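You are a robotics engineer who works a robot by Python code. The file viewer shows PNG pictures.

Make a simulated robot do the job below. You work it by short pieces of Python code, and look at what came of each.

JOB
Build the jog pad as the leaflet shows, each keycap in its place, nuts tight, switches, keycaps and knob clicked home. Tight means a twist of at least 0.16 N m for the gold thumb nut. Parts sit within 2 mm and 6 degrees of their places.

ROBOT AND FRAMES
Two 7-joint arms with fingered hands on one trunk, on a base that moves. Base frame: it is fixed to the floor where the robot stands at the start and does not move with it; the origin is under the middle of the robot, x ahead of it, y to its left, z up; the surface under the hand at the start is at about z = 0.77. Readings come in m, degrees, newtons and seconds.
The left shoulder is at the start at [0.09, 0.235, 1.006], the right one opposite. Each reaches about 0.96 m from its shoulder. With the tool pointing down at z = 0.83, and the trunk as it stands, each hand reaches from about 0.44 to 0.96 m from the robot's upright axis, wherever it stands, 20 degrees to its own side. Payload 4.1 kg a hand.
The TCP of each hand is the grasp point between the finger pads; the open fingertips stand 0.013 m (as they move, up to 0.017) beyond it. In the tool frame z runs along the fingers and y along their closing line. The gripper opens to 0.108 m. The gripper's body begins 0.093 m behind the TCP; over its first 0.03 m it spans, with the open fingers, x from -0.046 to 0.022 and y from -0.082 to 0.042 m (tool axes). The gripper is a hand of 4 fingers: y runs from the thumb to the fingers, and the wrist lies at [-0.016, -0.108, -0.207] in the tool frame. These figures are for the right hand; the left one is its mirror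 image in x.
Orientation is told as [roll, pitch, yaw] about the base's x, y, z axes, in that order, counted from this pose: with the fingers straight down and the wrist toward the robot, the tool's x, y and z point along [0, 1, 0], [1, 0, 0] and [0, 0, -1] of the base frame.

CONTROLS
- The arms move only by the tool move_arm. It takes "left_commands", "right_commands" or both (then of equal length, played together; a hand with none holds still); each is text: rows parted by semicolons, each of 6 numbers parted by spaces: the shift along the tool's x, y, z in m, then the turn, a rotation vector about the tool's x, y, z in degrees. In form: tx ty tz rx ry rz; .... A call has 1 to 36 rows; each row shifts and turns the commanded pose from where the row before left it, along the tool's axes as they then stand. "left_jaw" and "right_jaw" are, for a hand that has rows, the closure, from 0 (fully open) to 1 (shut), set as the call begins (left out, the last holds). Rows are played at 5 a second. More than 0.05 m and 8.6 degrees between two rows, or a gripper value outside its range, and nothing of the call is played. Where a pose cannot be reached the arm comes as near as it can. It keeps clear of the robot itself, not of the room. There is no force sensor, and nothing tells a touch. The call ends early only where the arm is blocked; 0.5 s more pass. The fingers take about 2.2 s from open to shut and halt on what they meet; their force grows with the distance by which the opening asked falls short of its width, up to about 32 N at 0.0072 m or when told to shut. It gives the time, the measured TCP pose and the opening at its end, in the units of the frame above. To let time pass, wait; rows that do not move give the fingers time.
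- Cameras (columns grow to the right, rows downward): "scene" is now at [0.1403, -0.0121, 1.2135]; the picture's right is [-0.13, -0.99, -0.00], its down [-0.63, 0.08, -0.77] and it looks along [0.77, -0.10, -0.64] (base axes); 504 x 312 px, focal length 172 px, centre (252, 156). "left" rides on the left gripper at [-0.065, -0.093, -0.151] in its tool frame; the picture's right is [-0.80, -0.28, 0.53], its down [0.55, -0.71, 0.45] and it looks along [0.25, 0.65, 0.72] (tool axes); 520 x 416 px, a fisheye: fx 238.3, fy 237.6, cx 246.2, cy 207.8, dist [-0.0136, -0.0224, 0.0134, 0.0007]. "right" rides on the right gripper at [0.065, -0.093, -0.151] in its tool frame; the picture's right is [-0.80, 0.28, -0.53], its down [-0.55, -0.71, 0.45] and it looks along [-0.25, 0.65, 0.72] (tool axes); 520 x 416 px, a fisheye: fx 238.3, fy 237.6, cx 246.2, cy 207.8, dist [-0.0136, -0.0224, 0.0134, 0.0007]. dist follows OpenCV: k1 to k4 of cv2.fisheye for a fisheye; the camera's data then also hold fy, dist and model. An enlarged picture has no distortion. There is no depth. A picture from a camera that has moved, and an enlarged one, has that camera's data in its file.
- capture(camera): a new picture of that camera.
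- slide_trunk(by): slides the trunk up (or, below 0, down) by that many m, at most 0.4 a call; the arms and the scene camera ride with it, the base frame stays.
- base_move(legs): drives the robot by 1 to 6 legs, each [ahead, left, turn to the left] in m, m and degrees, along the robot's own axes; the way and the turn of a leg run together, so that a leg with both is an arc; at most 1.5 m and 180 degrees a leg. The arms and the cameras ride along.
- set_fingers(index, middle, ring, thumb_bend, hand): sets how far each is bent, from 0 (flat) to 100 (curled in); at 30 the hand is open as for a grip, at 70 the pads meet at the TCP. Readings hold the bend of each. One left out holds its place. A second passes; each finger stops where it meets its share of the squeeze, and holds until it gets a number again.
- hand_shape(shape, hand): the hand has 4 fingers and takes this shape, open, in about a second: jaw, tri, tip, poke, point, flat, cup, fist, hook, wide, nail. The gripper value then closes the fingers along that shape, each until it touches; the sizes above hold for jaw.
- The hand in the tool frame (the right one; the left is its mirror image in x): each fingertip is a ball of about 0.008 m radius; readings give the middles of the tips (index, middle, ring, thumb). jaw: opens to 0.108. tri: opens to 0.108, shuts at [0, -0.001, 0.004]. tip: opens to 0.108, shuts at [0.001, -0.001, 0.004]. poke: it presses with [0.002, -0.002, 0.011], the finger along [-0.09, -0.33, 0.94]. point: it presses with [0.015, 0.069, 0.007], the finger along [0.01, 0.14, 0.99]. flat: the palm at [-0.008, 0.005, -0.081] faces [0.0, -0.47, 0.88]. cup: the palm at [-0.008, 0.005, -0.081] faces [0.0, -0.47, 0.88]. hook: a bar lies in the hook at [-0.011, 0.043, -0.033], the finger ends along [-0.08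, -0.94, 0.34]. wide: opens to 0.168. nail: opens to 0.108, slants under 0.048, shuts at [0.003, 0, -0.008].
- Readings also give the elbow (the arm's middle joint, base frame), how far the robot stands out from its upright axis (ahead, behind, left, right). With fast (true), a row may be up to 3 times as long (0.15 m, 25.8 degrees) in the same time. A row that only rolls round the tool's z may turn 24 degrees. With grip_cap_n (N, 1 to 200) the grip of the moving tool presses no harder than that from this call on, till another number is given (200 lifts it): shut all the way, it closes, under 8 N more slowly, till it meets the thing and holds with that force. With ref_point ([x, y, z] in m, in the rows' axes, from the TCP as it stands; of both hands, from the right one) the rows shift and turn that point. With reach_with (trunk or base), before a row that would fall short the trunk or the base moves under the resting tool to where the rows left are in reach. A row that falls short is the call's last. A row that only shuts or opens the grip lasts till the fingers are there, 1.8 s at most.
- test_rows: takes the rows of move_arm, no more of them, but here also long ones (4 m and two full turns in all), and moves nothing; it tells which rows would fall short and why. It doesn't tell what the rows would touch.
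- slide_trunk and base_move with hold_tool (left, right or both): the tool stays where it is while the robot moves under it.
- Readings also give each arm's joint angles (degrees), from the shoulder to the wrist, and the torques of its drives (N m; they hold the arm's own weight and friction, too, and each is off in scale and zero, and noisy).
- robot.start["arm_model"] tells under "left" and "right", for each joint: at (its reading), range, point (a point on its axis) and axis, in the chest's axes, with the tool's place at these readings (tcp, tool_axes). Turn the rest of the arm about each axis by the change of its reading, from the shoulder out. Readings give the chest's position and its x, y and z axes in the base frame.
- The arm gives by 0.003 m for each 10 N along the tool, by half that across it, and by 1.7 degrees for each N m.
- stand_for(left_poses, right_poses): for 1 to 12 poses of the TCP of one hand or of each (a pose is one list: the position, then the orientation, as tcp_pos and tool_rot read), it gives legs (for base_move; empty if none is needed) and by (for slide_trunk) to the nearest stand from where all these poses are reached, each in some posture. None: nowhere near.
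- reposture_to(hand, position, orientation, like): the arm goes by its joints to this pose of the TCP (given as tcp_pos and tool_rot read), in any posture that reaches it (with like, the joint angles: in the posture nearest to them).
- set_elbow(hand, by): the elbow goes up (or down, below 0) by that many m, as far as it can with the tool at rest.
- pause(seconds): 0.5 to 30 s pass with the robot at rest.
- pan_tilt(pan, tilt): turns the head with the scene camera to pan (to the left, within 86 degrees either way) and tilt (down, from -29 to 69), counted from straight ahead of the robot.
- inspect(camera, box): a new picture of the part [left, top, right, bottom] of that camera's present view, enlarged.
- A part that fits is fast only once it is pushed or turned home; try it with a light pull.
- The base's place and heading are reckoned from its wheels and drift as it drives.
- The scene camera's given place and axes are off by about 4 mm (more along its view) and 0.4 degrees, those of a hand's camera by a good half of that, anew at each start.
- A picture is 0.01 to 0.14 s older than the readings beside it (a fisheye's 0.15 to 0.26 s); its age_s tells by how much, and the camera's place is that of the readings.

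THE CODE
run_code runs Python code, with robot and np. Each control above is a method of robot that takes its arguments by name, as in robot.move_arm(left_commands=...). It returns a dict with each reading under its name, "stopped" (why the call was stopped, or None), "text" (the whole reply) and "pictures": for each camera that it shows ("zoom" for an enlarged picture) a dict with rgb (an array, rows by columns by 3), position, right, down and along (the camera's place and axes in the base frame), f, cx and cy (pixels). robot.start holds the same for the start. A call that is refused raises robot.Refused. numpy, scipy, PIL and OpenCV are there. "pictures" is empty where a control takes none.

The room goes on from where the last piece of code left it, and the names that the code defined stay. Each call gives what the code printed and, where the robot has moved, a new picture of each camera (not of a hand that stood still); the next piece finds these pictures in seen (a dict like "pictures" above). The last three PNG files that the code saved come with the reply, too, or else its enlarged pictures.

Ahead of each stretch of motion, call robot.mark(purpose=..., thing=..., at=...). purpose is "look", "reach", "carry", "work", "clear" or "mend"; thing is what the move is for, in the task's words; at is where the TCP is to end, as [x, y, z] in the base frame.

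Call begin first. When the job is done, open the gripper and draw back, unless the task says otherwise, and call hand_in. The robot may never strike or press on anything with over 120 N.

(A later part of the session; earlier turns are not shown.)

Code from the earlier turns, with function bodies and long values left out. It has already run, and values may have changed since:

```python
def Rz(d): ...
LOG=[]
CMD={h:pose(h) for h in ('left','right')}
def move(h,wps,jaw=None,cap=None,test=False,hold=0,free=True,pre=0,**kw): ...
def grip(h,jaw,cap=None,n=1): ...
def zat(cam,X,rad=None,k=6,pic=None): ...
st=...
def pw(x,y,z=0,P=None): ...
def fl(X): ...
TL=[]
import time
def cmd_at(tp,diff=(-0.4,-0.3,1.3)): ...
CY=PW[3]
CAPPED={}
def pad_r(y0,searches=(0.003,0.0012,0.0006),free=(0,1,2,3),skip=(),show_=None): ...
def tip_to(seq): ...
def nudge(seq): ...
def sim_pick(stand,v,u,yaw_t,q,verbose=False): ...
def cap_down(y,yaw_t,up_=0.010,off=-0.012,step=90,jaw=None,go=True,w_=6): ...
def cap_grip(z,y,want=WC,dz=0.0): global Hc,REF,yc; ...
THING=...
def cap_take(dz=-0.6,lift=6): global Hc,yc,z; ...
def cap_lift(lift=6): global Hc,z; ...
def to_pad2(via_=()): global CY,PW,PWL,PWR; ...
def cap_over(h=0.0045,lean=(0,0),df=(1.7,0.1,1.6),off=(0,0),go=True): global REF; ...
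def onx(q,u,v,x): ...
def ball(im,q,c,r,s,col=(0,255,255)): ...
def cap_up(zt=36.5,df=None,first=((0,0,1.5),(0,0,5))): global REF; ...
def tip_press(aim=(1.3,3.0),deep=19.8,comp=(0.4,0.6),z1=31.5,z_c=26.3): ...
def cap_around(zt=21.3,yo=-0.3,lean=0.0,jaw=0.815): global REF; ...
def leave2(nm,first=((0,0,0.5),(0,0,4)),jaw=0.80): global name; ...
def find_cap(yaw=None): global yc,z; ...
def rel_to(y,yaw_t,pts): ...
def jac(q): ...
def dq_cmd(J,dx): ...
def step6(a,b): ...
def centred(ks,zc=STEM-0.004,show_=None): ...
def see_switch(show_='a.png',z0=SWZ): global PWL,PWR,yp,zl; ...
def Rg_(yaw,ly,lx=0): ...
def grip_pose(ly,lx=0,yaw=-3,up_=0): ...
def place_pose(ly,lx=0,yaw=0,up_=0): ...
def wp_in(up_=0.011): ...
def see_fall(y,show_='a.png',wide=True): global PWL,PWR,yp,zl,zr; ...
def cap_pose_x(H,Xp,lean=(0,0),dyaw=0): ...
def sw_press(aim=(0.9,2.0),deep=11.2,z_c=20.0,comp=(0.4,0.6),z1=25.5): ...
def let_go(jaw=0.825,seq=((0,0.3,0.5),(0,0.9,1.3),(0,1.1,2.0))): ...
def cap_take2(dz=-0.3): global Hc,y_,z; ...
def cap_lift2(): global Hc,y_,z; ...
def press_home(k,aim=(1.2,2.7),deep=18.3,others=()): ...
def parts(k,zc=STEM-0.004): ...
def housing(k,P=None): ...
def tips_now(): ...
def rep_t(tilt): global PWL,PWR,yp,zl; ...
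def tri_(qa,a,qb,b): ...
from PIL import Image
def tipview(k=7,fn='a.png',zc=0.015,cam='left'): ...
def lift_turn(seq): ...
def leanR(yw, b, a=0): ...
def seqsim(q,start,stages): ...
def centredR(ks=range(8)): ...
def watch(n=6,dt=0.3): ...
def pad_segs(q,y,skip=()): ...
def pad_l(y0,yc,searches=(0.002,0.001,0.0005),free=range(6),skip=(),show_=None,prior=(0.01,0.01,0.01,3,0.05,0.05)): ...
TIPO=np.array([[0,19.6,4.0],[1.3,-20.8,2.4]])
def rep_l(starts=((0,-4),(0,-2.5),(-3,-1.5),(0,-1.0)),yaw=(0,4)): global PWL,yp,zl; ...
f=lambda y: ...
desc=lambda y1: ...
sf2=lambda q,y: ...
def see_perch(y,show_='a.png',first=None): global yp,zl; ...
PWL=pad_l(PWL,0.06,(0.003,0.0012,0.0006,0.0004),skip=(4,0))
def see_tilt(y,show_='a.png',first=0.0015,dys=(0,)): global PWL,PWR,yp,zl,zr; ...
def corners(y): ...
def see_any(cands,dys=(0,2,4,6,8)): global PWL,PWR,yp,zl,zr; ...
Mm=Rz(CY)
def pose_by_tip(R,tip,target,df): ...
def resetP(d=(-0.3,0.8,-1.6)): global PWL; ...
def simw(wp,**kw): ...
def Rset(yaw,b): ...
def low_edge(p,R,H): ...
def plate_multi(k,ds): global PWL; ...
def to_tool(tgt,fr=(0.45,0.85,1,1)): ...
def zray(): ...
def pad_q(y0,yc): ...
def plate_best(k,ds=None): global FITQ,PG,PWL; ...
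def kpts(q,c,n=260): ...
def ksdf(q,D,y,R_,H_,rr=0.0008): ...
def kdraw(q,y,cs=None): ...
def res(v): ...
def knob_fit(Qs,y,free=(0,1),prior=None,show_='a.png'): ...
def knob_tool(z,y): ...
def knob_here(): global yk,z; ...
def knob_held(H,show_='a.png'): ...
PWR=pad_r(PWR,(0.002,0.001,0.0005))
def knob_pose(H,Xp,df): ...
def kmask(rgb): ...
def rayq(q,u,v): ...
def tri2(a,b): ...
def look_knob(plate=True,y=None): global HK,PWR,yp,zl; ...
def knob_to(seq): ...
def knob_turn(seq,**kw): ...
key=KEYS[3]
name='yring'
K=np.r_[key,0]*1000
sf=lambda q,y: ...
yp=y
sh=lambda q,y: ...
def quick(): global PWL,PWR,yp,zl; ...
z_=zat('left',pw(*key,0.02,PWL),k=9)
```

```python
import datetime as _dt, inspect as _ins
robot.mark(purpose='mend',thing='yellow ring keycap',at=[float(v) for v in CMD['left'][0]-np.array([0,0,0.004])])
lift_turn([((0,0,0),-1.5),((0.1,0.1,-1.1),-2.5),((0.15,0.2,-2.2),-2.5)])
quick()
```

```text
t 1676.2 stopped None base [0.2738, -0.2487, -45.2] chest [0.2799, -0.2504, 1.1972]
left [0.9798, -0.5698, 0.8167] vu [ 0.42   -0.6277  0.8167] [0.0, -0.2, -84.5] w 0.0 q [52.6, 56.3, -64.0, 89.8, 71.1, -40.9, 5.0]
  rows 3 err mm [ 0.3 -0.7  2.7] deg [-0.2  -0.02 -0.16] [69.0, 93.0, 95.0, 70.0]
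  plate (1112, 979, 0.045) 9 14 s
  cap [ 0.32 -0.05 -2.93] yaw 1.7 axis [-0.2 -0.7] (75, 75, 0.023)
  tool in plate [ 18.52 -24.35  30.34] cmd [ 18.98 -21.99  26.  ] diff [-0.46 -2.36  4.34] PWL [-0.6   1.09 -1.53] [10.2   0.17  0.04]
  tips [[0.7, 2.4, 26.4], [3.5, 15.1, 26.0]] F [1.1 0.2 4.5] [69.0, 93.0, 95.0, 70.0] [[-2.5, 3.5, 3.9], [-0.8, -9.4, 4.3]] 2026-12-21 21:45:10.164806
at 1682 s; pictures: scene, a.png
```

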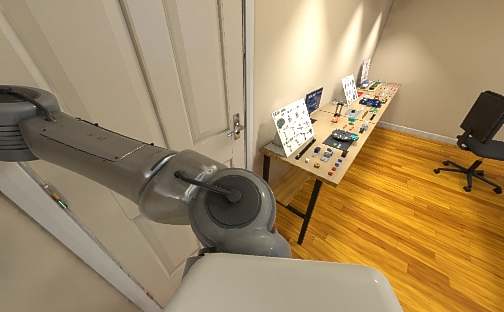

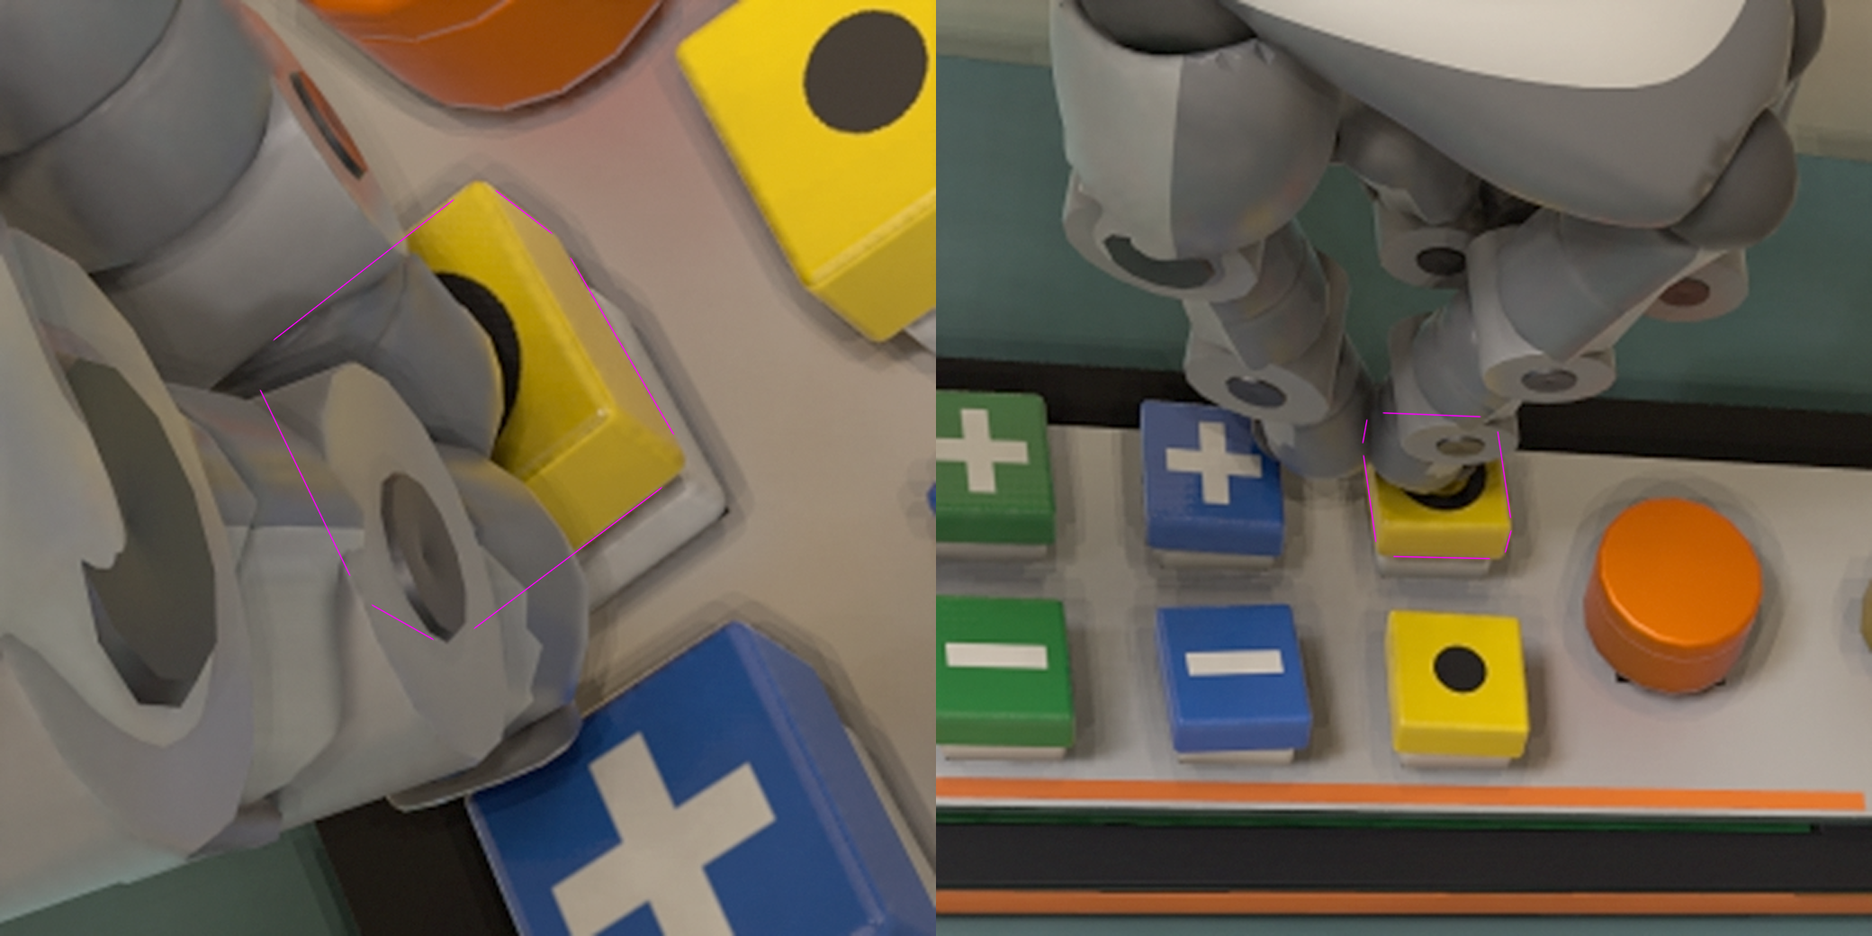

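```python
nudge([(-0.1,0.3,-1.2),(-0.2,0.6,-2.4)])
quick()
```

```text
t 1684.6 stopped None base [0.2738, -0.2487, -45.2] chest [0.2798, -0.2505, 1.1983]
left [0.9797, -0.5699, 0.8165] vu [ 0.4199 -0.6278  0.8165] [0.1, -0.6, -84.5] w 0.0 q [52.5, 56.3, -64.0, 89.8, 71.1, -40.7, 4.9]
  rows 2 err mm [ 0.5 -1.3  4.9] deg [-0.59 -0.16 -0.16] [69.0, 93.0, 95.0, 70.0]
  plate (1105, 973, 0.04) 9 14 s
  cap [-0.44  0.01 -2.47] yaw 0.6 axis [-3.7  6.8] (69, 58, 0.036)
  tool in plate [ 16.71 -24.98  28.9 ] cmd [ 18.78 -21.39  23.6 ] diff [-2.07 -3.59  5.3 ] PWL [ 0.24  1.77 -1.71] [10.29 -0.01 -0.07]
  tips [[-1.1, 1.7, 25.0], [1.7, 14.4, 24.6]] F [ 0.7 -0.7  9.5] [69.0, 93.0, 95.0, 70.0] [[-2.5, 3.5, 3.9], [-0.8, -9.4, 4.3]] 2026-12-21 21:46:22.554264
at 1690 s; pictures: scene, a.png
```

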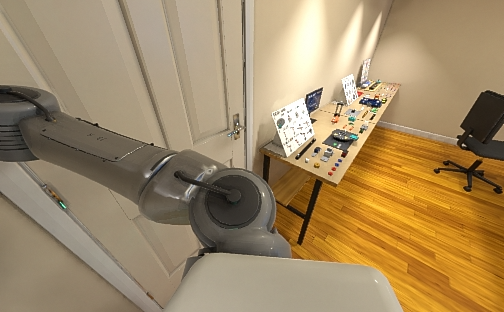

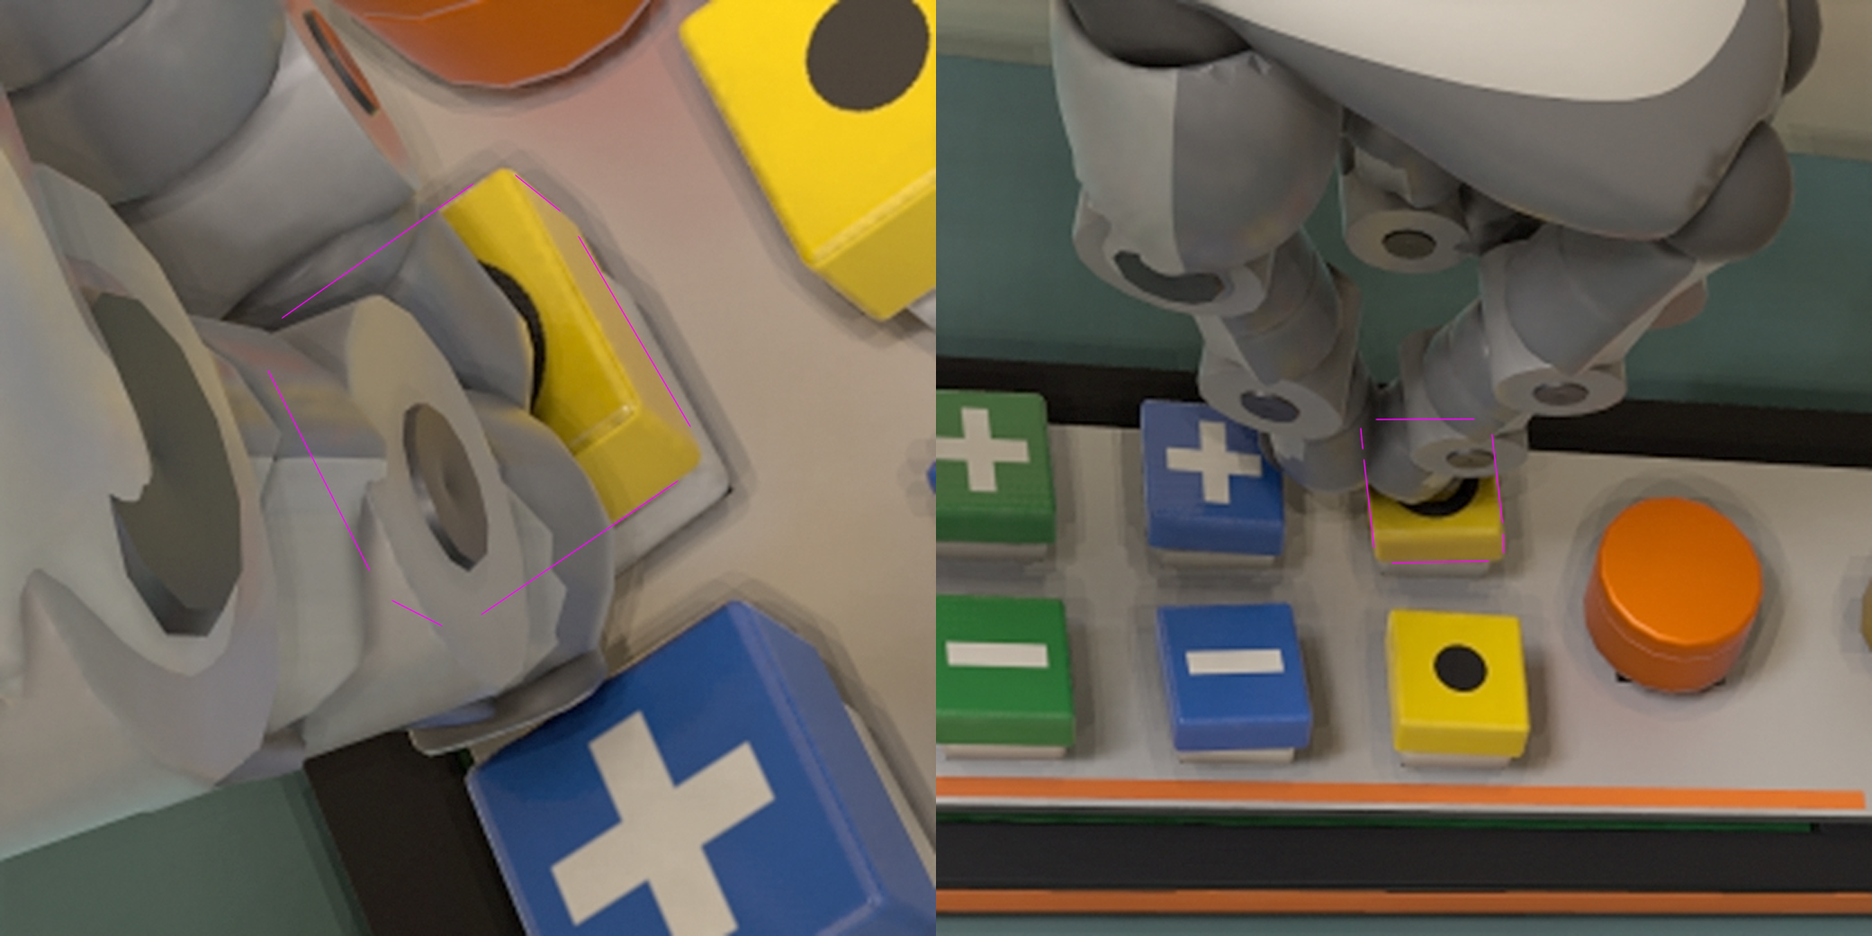

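```python
nudge([(0.3,-0.7,2.4),(0.3,-1.3,4.8),(0.2,-1.9,7.2),(0.1,-2.3,8.8),(0,-3.2,9.2)])
quick()
```

```text
t 1694.7 stopped None base [0.2738, -0.2487, -45.2] chest [0.2802, -0.2505, 1.1977]
left [0.9793, -0.5719, 0.8208] vu [ 0.4192 -0.6297  0.8208] [-0.2, -0.1, -84.5] w 0.0 q [53.0, 56.3, -63.8, 89.8, 71.3, -41.5, 5.1]
  rows 5 err mm [-0.4 -0.2 -0. ] deg [-0.12  0.19 -0.16] [69.0, 93.0, 95.0, 70.0]
  plate (1145, 976, 0.045) 8 17 s
  cap [ 0.2  -0.1  -3.97] yaw -0.2 axis [-0.5  0.3] (92, 86, 0.021)
  tool in plate [ 18.68 -26.24  34.02] cmd [ 18.78 -24.59  32.8 ] diff [-0.11 -1.65  1.22] PWL [-0.43 -0.12 -1.08] [10.21  0.04 -0.09]
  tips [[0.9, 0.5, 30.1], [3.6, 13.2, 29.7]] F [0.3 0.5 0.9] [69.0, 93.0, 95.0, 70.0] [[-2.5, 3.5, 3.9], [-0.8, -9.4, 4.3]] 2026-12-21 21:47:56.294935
at 1701 s; pictures: scene, left, a.png
```

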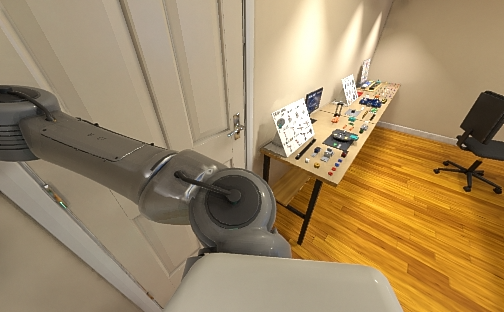

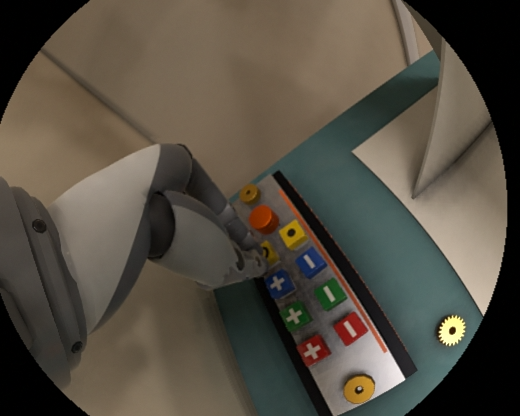

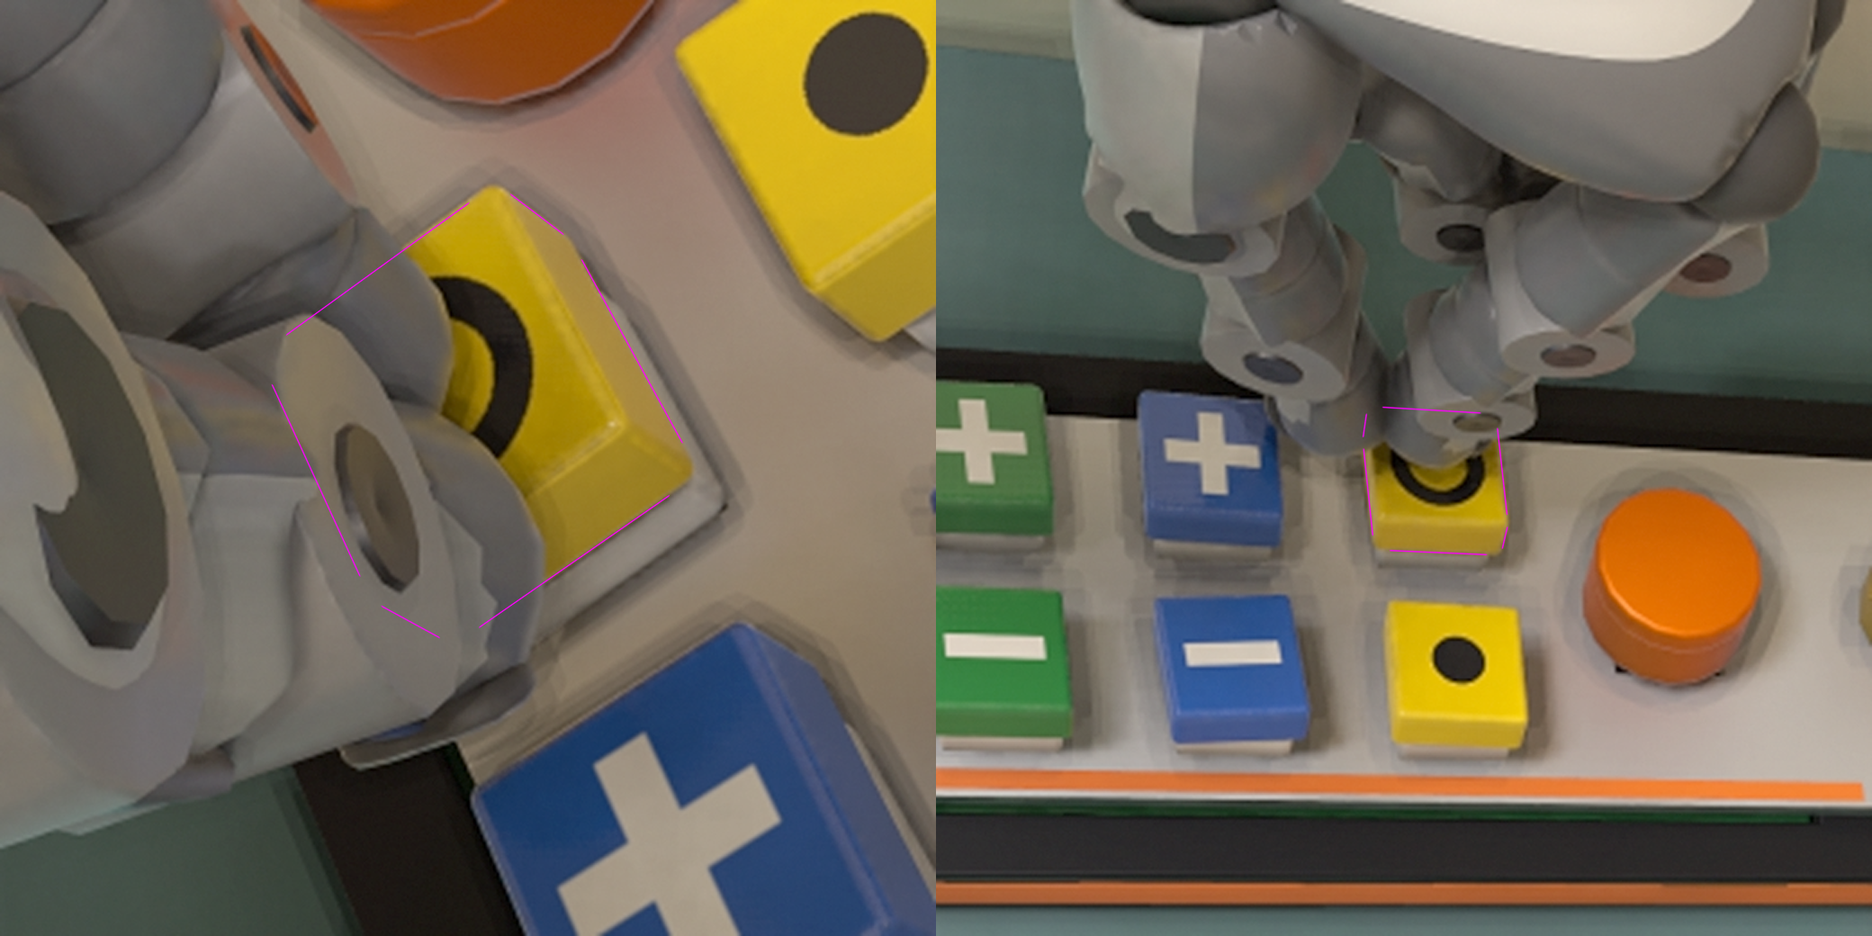

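```python
centred([3]); centredR([2,7])
```

```text
3 yring [ 0.17 -0.07] yaw -0.2 (55, 47) | [ 0.16 -0.08] yaw -0.3 (69, 62)
2 bluep [0. 0.] yaw -2.1 (96, 82, 0.063)
7 ydot [0.01 0.02] yaw -1.9 (80, 79, 0.039)
at 1705 s; pictures: 11043_zoom.png, 11045_zoom.png, 11047_zoom.png
```

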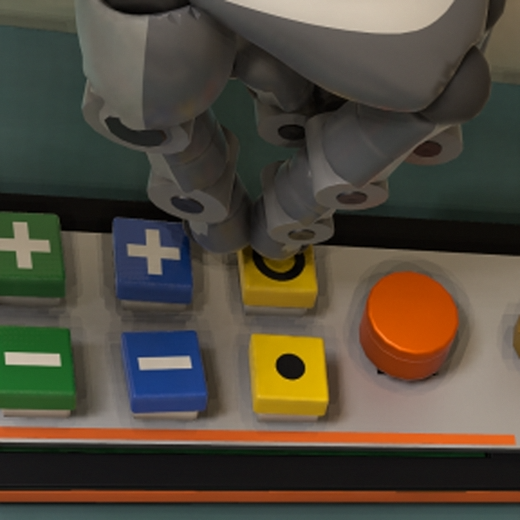

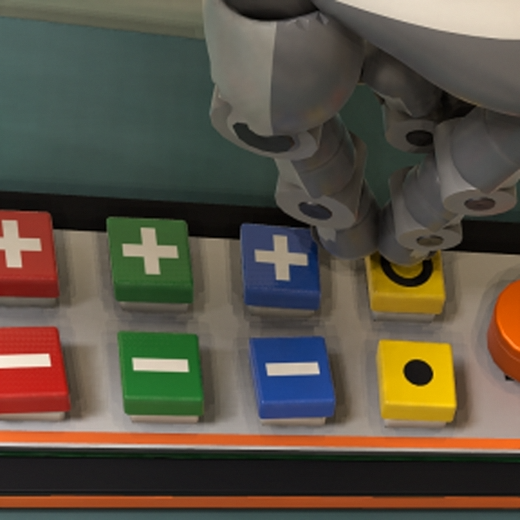

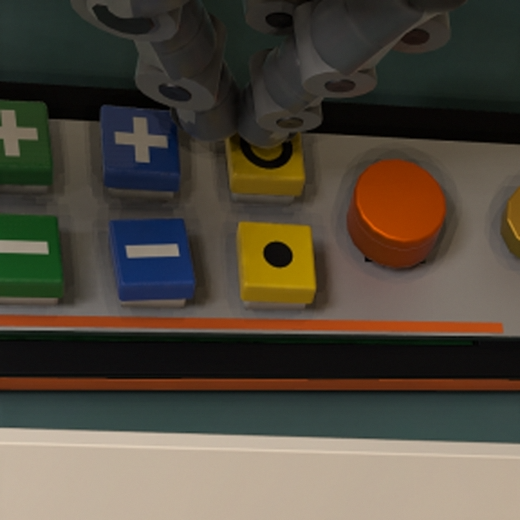

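```python
tip_to([(0.3,0,27),(0.2,0.1,24.5),(0.2,0.6,22),(0.2,1.2,19.5),(0.2,1.8,17),(0.2,2.1,15.5),(0.2,2.1,15.5),(0.2,1.4,19),(0.2,0.6,23),(0.2,0,27),(0.2,0,30)])
time.sleep(0.3); PWR=pad_r(PWR,(0.002,0.001,0.0005),skip=(3,)); centredR([3,7])
```

```text
t 1709.2 stopped None base [0.2738, -0.2487, -45.2] chest [0.28, -0.2504, 1.1976]
left [0.9796, -0.5717, 0.8211] vu [ 0.4195 -0.6296  0.8211] [-0.2, -0.2, -84.5] w 0.0 q [52.9, 56.1, -63.6, 89.9, 71.1, -41.7, 5.2]
  rows 11 err mm [0.5 0.7 0.4] deg [-0.22  0.18 -0.16] [70.0, 96.0, 98.0, 70.0]
3 yring [0.03 0.15] yaw -2.6 (63, 49, 0.064)
7 ydot [ 0.05 -0.02] yaw -1.9 (80, 75, 0.05)
at 1713 s; pictures: scene, 11052_zoom.png, 11054_zoom.png, 11056_zoom.png
```

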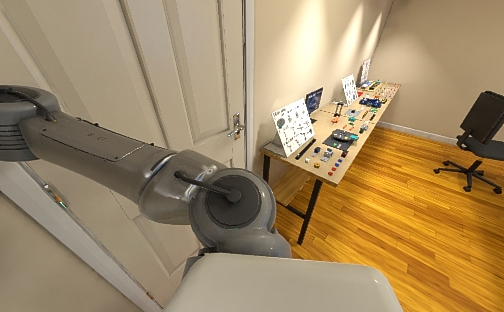

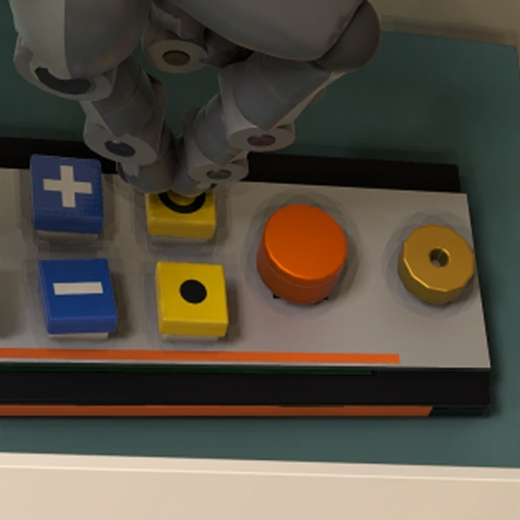

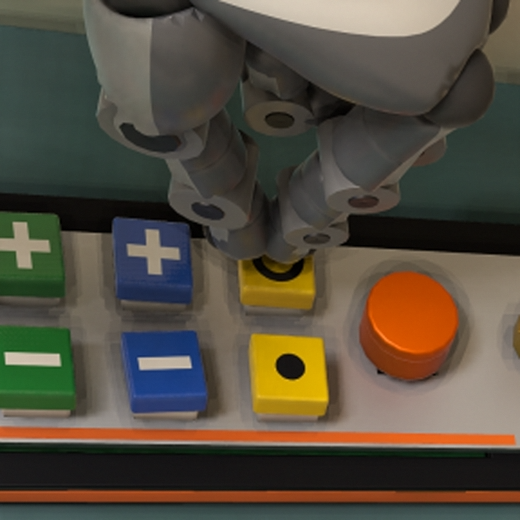

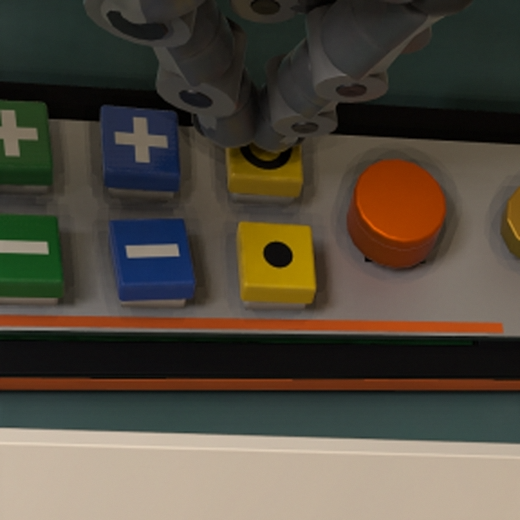

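```python
import linecache
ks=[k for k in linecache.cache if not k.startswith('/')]
print(len(ks),ks[-3:])
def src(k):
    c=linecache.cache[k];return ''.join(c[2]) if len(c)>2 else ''
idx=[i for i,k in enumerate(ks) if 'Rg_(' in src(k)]
print(idx)
i0=idx[0]
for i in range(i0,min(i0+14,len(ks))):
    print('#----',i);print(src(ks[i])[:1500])
```

```text
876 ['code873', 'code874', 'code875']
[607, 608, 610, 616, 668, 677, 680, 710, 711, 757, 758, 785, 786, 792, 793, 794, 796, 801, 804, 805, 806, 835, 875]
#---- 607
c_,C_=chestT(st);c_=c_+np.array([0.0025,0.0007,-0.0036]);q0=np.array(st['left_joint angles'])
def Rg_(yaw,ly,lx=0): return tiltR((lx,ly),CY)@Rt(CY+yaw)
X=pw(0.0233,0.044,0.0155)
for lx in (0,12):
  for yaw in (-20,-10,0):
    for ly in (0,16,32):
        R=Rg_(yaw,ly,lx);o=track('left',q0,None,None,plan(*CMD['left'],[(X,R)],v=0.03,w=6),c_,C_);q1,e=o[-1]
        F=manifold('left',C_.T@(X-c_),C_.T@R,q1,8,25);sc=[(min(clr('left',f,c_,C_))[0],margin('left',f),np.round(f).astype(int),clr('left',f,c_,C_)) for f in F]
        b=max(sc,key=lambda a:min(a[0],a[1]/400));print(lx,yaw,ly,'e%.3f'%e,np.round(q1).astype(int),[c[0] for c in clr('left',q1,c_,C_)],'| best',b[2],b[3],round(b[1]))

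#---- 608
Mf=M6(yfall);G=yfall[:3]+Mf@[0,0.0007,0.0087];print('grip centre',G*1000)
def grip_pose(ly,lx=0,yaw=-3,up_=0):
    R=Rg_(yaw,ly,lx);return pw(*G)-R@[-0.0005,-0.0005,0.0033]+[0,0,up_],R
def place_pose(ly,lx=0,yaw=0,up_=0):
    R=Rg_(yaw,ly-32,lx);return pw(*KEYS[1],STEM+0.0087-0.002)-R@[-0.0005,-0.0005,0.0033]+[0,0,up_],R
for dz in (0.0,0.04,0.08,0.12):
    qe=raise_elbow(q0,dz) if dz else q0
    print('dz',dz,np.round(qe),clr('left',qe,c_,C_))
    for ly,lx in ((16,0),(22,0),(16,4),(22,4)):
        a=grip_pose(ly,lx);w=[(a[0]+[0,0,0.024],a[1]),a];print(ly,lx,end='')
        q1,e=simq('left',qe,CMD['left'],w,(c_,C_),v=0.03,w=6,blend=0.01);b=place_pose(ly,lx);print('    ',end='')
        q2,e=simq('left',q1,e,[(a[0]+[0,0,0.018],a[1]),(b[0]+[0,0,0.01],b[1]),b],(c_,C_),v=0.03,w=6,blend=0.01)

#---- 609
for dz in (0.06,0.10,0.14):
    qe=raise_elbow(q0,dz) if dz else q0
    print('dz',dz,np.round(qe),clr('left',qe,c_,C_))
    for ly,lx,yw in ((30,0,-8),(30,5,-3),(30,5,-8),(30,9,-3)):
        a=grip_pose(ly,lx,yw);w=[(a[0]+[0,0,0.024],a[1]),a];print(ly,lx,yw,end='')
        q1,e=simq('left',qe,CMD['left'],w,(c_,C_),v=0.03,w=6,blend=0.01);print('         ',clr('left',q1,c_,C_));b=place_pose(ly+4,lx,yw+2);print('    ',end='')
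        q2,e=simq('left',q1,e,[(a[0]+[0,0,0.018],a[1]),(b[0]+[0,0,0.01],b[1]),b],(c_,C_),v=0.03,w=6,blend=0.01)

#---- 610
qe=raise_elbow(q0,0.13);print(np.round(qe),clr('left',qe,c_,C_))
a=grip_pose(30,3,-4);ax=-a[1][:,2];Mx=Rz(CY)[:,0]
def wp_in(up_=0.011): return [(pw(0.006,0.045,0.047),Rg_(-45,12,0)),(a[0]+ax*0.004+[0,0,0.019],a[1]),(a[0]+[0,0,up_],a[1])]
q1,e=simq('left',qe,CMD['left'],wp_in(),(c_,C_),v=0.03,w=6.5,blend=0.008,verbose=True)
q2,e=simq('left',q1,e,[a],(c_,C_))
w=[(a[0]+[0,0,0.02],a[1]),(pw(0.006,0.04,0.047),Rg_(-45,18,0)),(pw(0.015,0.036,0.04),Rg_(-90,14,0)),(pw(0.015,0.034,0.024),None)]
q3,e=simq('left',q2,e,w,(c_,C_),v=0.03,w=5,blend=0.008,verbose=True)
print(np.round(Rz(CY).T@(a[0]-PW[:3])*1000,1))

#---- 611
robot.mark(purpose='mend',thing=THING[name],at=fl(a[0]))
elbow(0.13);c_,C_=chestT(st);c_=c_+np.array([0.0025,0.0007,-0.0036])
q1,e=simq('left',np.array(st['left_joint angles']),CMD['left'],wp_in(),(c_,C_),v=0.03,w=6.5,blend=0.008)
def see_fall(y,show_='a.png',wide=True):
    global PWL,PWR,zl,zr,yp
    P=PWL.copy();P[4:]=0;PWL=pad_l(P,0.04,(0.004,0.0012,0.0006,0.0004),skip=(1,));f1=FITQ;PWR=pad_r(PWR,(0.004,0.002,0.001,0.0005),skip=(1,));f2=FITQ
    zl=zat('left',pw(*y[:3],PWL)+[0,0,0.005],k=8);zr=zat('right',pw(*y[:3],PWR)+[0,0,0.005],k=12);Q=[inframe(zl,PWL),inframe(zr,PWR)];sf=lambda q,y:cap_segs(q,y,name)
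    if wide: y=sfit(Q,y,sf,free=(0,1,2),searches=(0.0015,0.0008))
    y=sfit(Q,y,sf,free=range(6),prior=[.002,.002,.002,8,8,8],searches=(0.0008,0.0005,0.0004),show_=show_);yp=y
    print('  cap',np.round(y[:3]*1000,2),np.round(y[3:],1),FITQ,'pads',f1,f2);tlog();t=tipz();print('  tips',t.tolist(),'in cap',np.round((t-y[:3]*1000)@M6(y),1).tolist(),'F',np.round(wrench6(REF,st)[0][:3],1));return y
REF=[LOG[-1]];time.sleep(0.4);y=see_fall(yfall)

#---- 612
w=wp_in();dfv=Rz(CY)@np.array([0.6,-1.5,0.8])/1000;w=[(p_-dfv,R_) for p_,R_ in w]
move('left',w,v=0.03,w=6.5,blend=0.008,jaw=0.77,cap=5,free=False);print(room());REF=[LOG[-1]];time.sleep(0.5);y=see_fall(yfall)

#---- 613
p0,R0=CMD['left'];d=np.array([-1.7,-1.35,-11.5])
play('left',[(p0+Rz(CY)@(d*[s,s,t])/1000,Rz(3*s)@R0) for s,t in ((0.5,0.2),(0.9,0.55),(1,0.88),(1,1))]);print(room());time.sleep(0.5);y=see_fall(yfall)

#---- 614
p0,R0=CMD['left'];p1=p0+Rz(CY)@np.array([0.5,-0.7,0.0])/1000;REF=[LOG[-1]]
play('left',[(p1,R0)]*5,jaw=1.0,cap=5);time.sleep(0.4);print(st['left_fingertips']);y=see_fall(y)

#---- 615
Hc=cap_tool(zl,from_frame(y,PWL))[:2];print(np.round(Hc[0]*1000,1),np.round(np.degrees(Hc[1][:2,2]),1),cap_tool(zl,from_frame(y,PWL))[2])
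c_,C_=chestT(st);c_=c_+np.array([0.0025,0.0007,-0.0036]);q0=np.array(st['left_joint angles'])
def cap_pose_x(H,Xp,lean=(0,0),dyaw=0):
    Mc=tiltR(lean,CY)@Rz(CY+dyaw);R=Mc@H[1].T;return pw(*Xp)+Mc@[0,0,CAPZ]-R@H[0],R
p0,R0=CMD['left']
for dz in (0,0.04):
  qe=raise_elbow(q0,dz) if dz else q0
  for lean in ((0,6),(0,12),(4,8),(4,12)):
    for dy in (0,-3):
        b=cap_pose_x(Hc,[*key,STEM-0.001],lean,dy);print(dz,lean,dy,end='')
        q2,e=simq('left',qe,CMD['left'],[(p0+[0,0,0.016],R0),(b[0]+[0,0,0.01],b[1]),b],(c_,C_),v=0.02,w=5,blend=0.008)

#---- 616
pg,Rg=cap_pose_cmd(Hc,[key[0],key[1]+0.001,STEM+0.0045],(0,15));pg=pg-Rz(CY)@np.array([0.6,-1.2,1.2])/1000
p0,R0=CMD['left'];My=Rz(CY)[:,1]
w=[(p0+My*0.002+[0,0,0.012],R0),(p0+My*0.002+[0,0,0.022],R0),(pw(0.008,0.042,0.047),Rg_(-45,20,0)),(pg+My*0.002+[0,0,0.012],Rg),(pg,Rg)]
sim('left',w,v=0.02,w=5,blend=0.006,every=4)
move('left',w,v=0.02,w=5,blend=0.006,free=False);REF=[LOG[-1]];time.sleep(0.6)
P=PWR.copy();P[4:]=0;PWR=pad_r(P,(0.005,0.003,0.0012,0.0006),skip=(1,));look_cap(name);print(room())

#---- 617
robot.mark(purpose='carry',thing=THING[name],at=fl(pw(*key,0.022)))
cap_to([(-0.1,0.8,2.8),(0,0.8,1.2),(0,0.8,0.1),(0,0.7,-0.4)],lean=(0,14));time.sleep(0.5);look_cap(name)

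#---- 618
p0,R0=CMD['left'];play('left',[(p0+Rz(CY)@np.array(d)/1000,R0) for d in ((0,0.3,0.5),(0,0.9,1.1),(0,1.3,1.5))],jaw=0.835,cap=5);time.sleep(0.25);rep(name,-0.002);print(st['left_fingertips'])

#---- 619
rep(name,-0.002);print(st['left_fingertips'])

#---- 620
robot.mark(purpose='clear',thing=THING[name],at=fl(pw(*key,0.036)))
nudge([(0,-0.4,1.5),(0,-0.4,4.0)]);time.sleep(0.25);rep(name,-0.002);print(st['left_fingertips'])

at 1713 s; pictures: none, as the robot has not moved
```

```python
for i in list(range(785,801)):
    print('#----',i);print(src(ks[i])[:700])
p0,R0=CMD['left']
for yaw,ly,lx in ((-143,10,-10.5),(-45,10,0),(-45,0,0),(-50,10,-8),(-45,10,10)):
    R=Rg_(yaw,ly,lx);X=pw(*key,0.018)
    print(yaw,ly,lx,np.round((Rz(CY).T@R)[:,1:].T,2).tolist(),simw([(p0+[0,0,0.008],R0),(X+[0,0,0.016],R),(X,R)],v=0.03,w=8,blend=0.006)[0])
print(K)
```

```text
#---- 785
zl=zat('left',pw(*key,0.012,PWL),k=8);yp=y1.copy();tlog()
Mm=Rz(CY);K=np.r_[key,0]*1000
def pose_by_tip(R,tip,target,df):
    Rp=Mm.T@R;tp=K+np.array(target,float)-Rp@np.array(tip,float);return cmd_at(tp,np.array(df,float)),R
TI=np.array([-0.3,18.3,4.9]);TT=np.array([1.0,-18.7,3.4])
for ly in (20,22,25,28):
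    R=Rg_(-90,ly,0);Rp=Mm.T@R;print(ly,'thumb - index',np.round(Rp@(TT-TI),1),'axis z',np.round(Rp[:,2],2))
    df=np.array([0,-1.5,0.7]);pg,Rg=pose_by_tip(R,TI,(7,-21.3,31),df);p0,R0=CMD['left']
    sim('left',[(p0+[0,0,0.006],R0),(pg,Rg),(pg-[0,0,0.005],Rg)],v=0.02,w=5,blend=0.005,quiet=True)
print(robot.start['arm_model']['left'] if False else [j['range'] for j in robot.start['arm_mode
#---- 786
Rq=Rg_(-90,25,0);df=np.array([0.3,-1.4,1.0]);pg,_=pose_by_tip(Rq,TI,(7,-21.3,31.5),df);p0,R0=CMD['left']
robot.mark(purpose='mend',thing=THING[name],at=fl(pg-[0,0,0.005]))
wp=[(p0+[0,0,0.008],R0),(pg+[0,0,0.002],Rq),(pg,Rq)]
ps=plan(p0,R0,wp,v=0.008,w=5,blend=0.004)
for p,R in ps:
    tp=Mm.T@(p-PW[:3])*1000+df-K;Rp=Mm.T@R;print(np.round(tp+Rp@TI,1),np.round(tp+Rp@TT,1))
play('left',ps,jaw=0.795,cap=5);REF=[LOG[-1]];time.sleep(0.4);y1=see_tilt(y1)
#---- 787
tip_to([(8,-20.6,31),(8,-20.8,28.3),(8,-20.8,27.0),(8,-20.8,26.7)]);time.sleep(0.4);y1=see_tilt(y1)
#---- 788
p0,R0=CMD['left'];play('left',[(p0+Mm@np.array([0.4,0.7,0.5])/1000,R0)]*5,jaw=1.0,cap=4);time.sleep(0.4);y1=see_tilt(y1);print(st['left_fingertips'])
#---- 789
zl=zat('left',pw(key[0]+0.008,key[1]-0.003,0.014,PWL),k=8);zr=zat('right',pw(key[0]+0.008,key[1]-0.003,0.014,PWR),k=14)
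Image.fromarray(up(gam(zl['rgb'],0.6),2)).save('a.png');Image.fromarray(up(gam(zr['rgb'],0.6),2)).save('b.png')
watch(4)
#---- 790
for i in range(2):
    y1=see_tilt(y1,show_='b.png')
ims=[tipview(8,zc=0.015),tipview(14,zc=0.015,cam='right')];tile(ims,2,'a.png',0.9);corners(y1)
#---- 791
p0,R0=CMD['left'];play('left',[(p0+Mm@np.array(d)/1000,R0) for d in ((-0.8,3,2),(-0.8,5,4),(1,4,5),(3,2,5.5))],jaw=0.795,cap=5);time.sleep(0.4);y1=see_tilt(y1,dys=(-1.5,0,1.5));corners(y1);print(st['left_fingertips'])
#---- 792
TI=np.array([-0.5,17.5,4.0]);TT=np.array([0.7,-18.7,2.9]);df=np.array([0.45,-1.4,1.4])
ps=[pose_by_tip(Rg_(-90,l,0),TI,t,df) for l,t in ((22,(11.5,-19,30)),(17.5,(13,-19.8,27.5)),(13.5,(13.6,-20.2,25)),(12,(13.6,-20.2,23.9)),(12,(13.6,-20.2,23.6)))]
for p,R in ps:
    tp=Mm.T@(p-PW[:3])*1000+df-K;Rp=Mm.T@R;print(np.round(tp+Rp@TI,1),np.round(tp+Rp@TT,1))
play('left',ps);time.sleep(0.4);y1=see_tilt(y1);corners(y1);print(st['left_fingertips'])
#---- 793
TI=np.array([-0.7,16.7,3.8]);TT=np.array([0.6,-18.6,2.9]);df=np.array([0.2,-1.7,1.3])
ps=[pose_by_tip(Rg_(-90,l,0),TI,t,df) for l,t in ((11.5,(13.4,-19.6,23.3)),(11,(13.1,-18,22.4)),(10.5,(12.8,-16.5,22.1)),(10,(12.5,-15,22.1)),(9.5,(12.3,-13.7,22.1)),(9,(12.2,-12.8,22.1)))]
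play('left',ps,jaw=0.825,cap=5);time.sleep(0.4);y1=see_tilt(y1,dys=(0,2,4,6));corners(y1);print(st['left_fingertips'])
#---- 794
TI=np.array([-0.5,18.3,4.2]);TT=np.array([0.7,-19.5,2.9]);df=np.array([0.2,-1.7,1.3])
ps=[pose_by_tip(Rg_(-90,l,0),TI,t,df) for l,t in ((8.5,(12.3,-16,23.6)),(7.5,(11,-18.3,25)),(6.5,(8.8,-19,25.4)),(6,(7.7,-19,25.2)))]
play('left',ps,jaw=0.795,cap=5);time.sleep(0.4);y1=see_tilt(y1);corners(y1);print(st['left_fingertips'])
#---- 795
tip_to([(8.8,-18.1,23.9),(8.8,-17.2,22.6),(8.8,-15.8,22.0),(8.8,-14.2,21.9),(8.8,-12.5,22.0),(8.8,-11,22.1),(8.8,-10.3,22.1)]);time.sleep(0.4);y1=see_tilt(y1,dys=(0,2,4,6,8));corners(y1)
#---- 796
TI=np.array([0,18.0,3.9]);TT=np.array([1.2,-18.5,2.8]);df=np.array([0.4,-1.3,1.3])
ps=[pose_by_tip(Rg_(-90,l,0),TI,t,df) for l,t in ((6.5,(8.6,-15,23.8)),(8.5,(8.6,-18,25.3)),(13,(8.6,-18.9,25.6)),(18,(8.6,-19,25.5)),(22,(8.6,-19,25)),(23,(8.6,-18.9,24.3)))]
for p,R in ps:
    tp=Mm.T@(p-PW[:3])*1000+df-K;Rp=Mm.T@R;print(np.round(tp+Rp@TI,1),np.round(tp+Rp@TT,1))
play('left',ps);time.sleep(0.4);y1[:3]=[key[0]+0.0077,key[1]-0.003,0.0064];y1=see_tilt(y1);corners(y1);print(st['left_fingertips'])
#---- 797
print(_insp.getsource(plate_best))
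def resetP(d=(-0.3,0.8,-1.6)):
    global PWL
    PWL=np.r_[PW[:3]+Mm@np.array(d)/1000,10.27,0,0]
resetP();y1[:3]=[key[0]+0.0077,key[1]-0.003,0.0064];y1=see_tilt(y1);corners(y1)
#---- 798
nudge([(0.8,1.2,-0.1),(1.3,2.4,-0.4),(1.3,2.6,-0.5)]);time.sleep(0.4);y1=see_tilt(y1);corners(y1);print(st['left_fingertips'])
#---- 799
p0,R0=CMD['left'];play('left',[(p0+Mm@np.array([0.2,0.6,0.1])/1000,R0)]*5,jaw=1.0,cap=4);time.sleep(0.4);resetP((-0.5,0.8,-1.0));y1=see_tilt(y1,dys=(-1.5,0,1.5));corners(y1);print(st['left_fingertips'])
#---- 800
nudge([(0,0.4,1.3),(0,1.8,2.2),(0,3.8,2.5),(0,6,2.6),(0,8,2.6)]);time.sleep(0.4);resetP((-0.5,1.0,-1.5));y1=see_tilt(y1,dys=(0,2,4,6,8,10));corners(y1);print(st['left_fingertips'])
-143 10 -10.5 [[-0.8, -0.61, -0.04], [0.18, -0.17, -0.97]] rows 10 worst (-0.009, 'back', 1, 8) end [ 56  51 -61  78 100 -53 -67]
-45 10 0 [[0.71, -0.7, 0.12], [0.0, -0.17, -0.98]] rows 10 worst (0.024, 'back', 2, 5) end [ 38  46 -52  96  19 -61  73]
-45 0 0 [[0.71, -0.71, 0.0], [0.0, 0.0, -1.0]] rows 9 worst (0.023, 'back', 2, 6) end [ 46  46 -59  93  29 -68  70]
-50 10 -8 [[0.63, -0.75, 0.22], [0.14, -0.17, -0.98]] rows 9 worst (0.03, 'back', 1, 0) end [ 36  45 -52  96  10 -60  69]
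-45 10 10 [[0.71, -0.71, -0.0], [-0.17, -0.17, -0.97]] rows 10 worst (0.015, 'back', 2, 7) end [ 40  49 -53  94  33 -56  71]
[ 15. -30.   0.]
at 1713 s; pictures: none, as the robot has not moved
```

```python
CAPPED.pop(3,None)
Rd=Rg_(-45,1.6,-1.6);t=TIPO@(Mm.T@Rd).T;TPD=np.r_[np.array([-0.3,0.3])-t[:,:2].mean(0),15.0-t[1,2]];print(np.round(TPD,1),np.round(t+TPD,1).tolist())
df=np.array([0,-1.3,1.2]);pg=cmd_at(K+TPD+[0,0,10],df);p0,R0=CMD['left']
wp=[(p0+[0,0,0.003],R0),(pg+[0,0,0.007],Rd),(pg,Rd)];tx,o=simw(wp+[(pg-[0,0,0.01],Rd)],v=0.015,w=6.5,blend=0.003);print(tx)
robot.mark(purpose='mend',thing=THING[name],at=fl(pg-[0,0,0.010]))
move('left',wp,v=0.015,w=6.5,blend=0.003,free=False,jaw=0.765,cap=5);REF=[LOG[-1]];yp[3]=-1
quick()
```

```text
[-0.4 -0.5 18.2] [[13.5, -14.5, 15.0], [-14.1, 15.1, 15.0]]
rows 11 worst (0.025, 'back', 2, 7) end [ 44  46 -57  94  25 -67  71]
t 1715.7 stopped None base [0.2738, -0.2487, -45.2] chest [0.2785, -0.2505, 1.1947]
left [0.9773, -0.5777, 0.8154] vu [ 0.4165 -0.6352  0.8154] [-0.1, -2.3, -34.7] w 0.025 q [44.1, 46.9, -56.6, 95.7, 25.3, -68.5, 70.8]
  rows 11 err mm [ 0.9 -0.7  0.4] deg [-0.1   0.03  0.14] [60.0, 93.0, 95.0, 61.0]
  plate (1127, 977, 0.044) 6 10 s
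  cap [-0.04  0.15 -3.79] yaw -1.8 axis [-1.3 -0.4] (90, 86, 0.018)
  tool in plate [ 15.32 -30.12  30.  ] cmd [ 14.58 -29.19  27.02] diff [ 0.75 -0.92  2.98] PWL [-1.28  1.13 -1.4 ] [10.27  0.2  -0.01]
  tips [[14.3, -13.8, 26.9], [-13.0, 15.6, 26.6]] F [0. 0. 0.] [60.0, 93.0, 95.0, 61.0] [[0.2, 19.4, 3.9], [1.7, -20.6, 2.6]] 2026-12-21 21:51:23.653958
at 1716 s; pictures: scene, left, a.png
```

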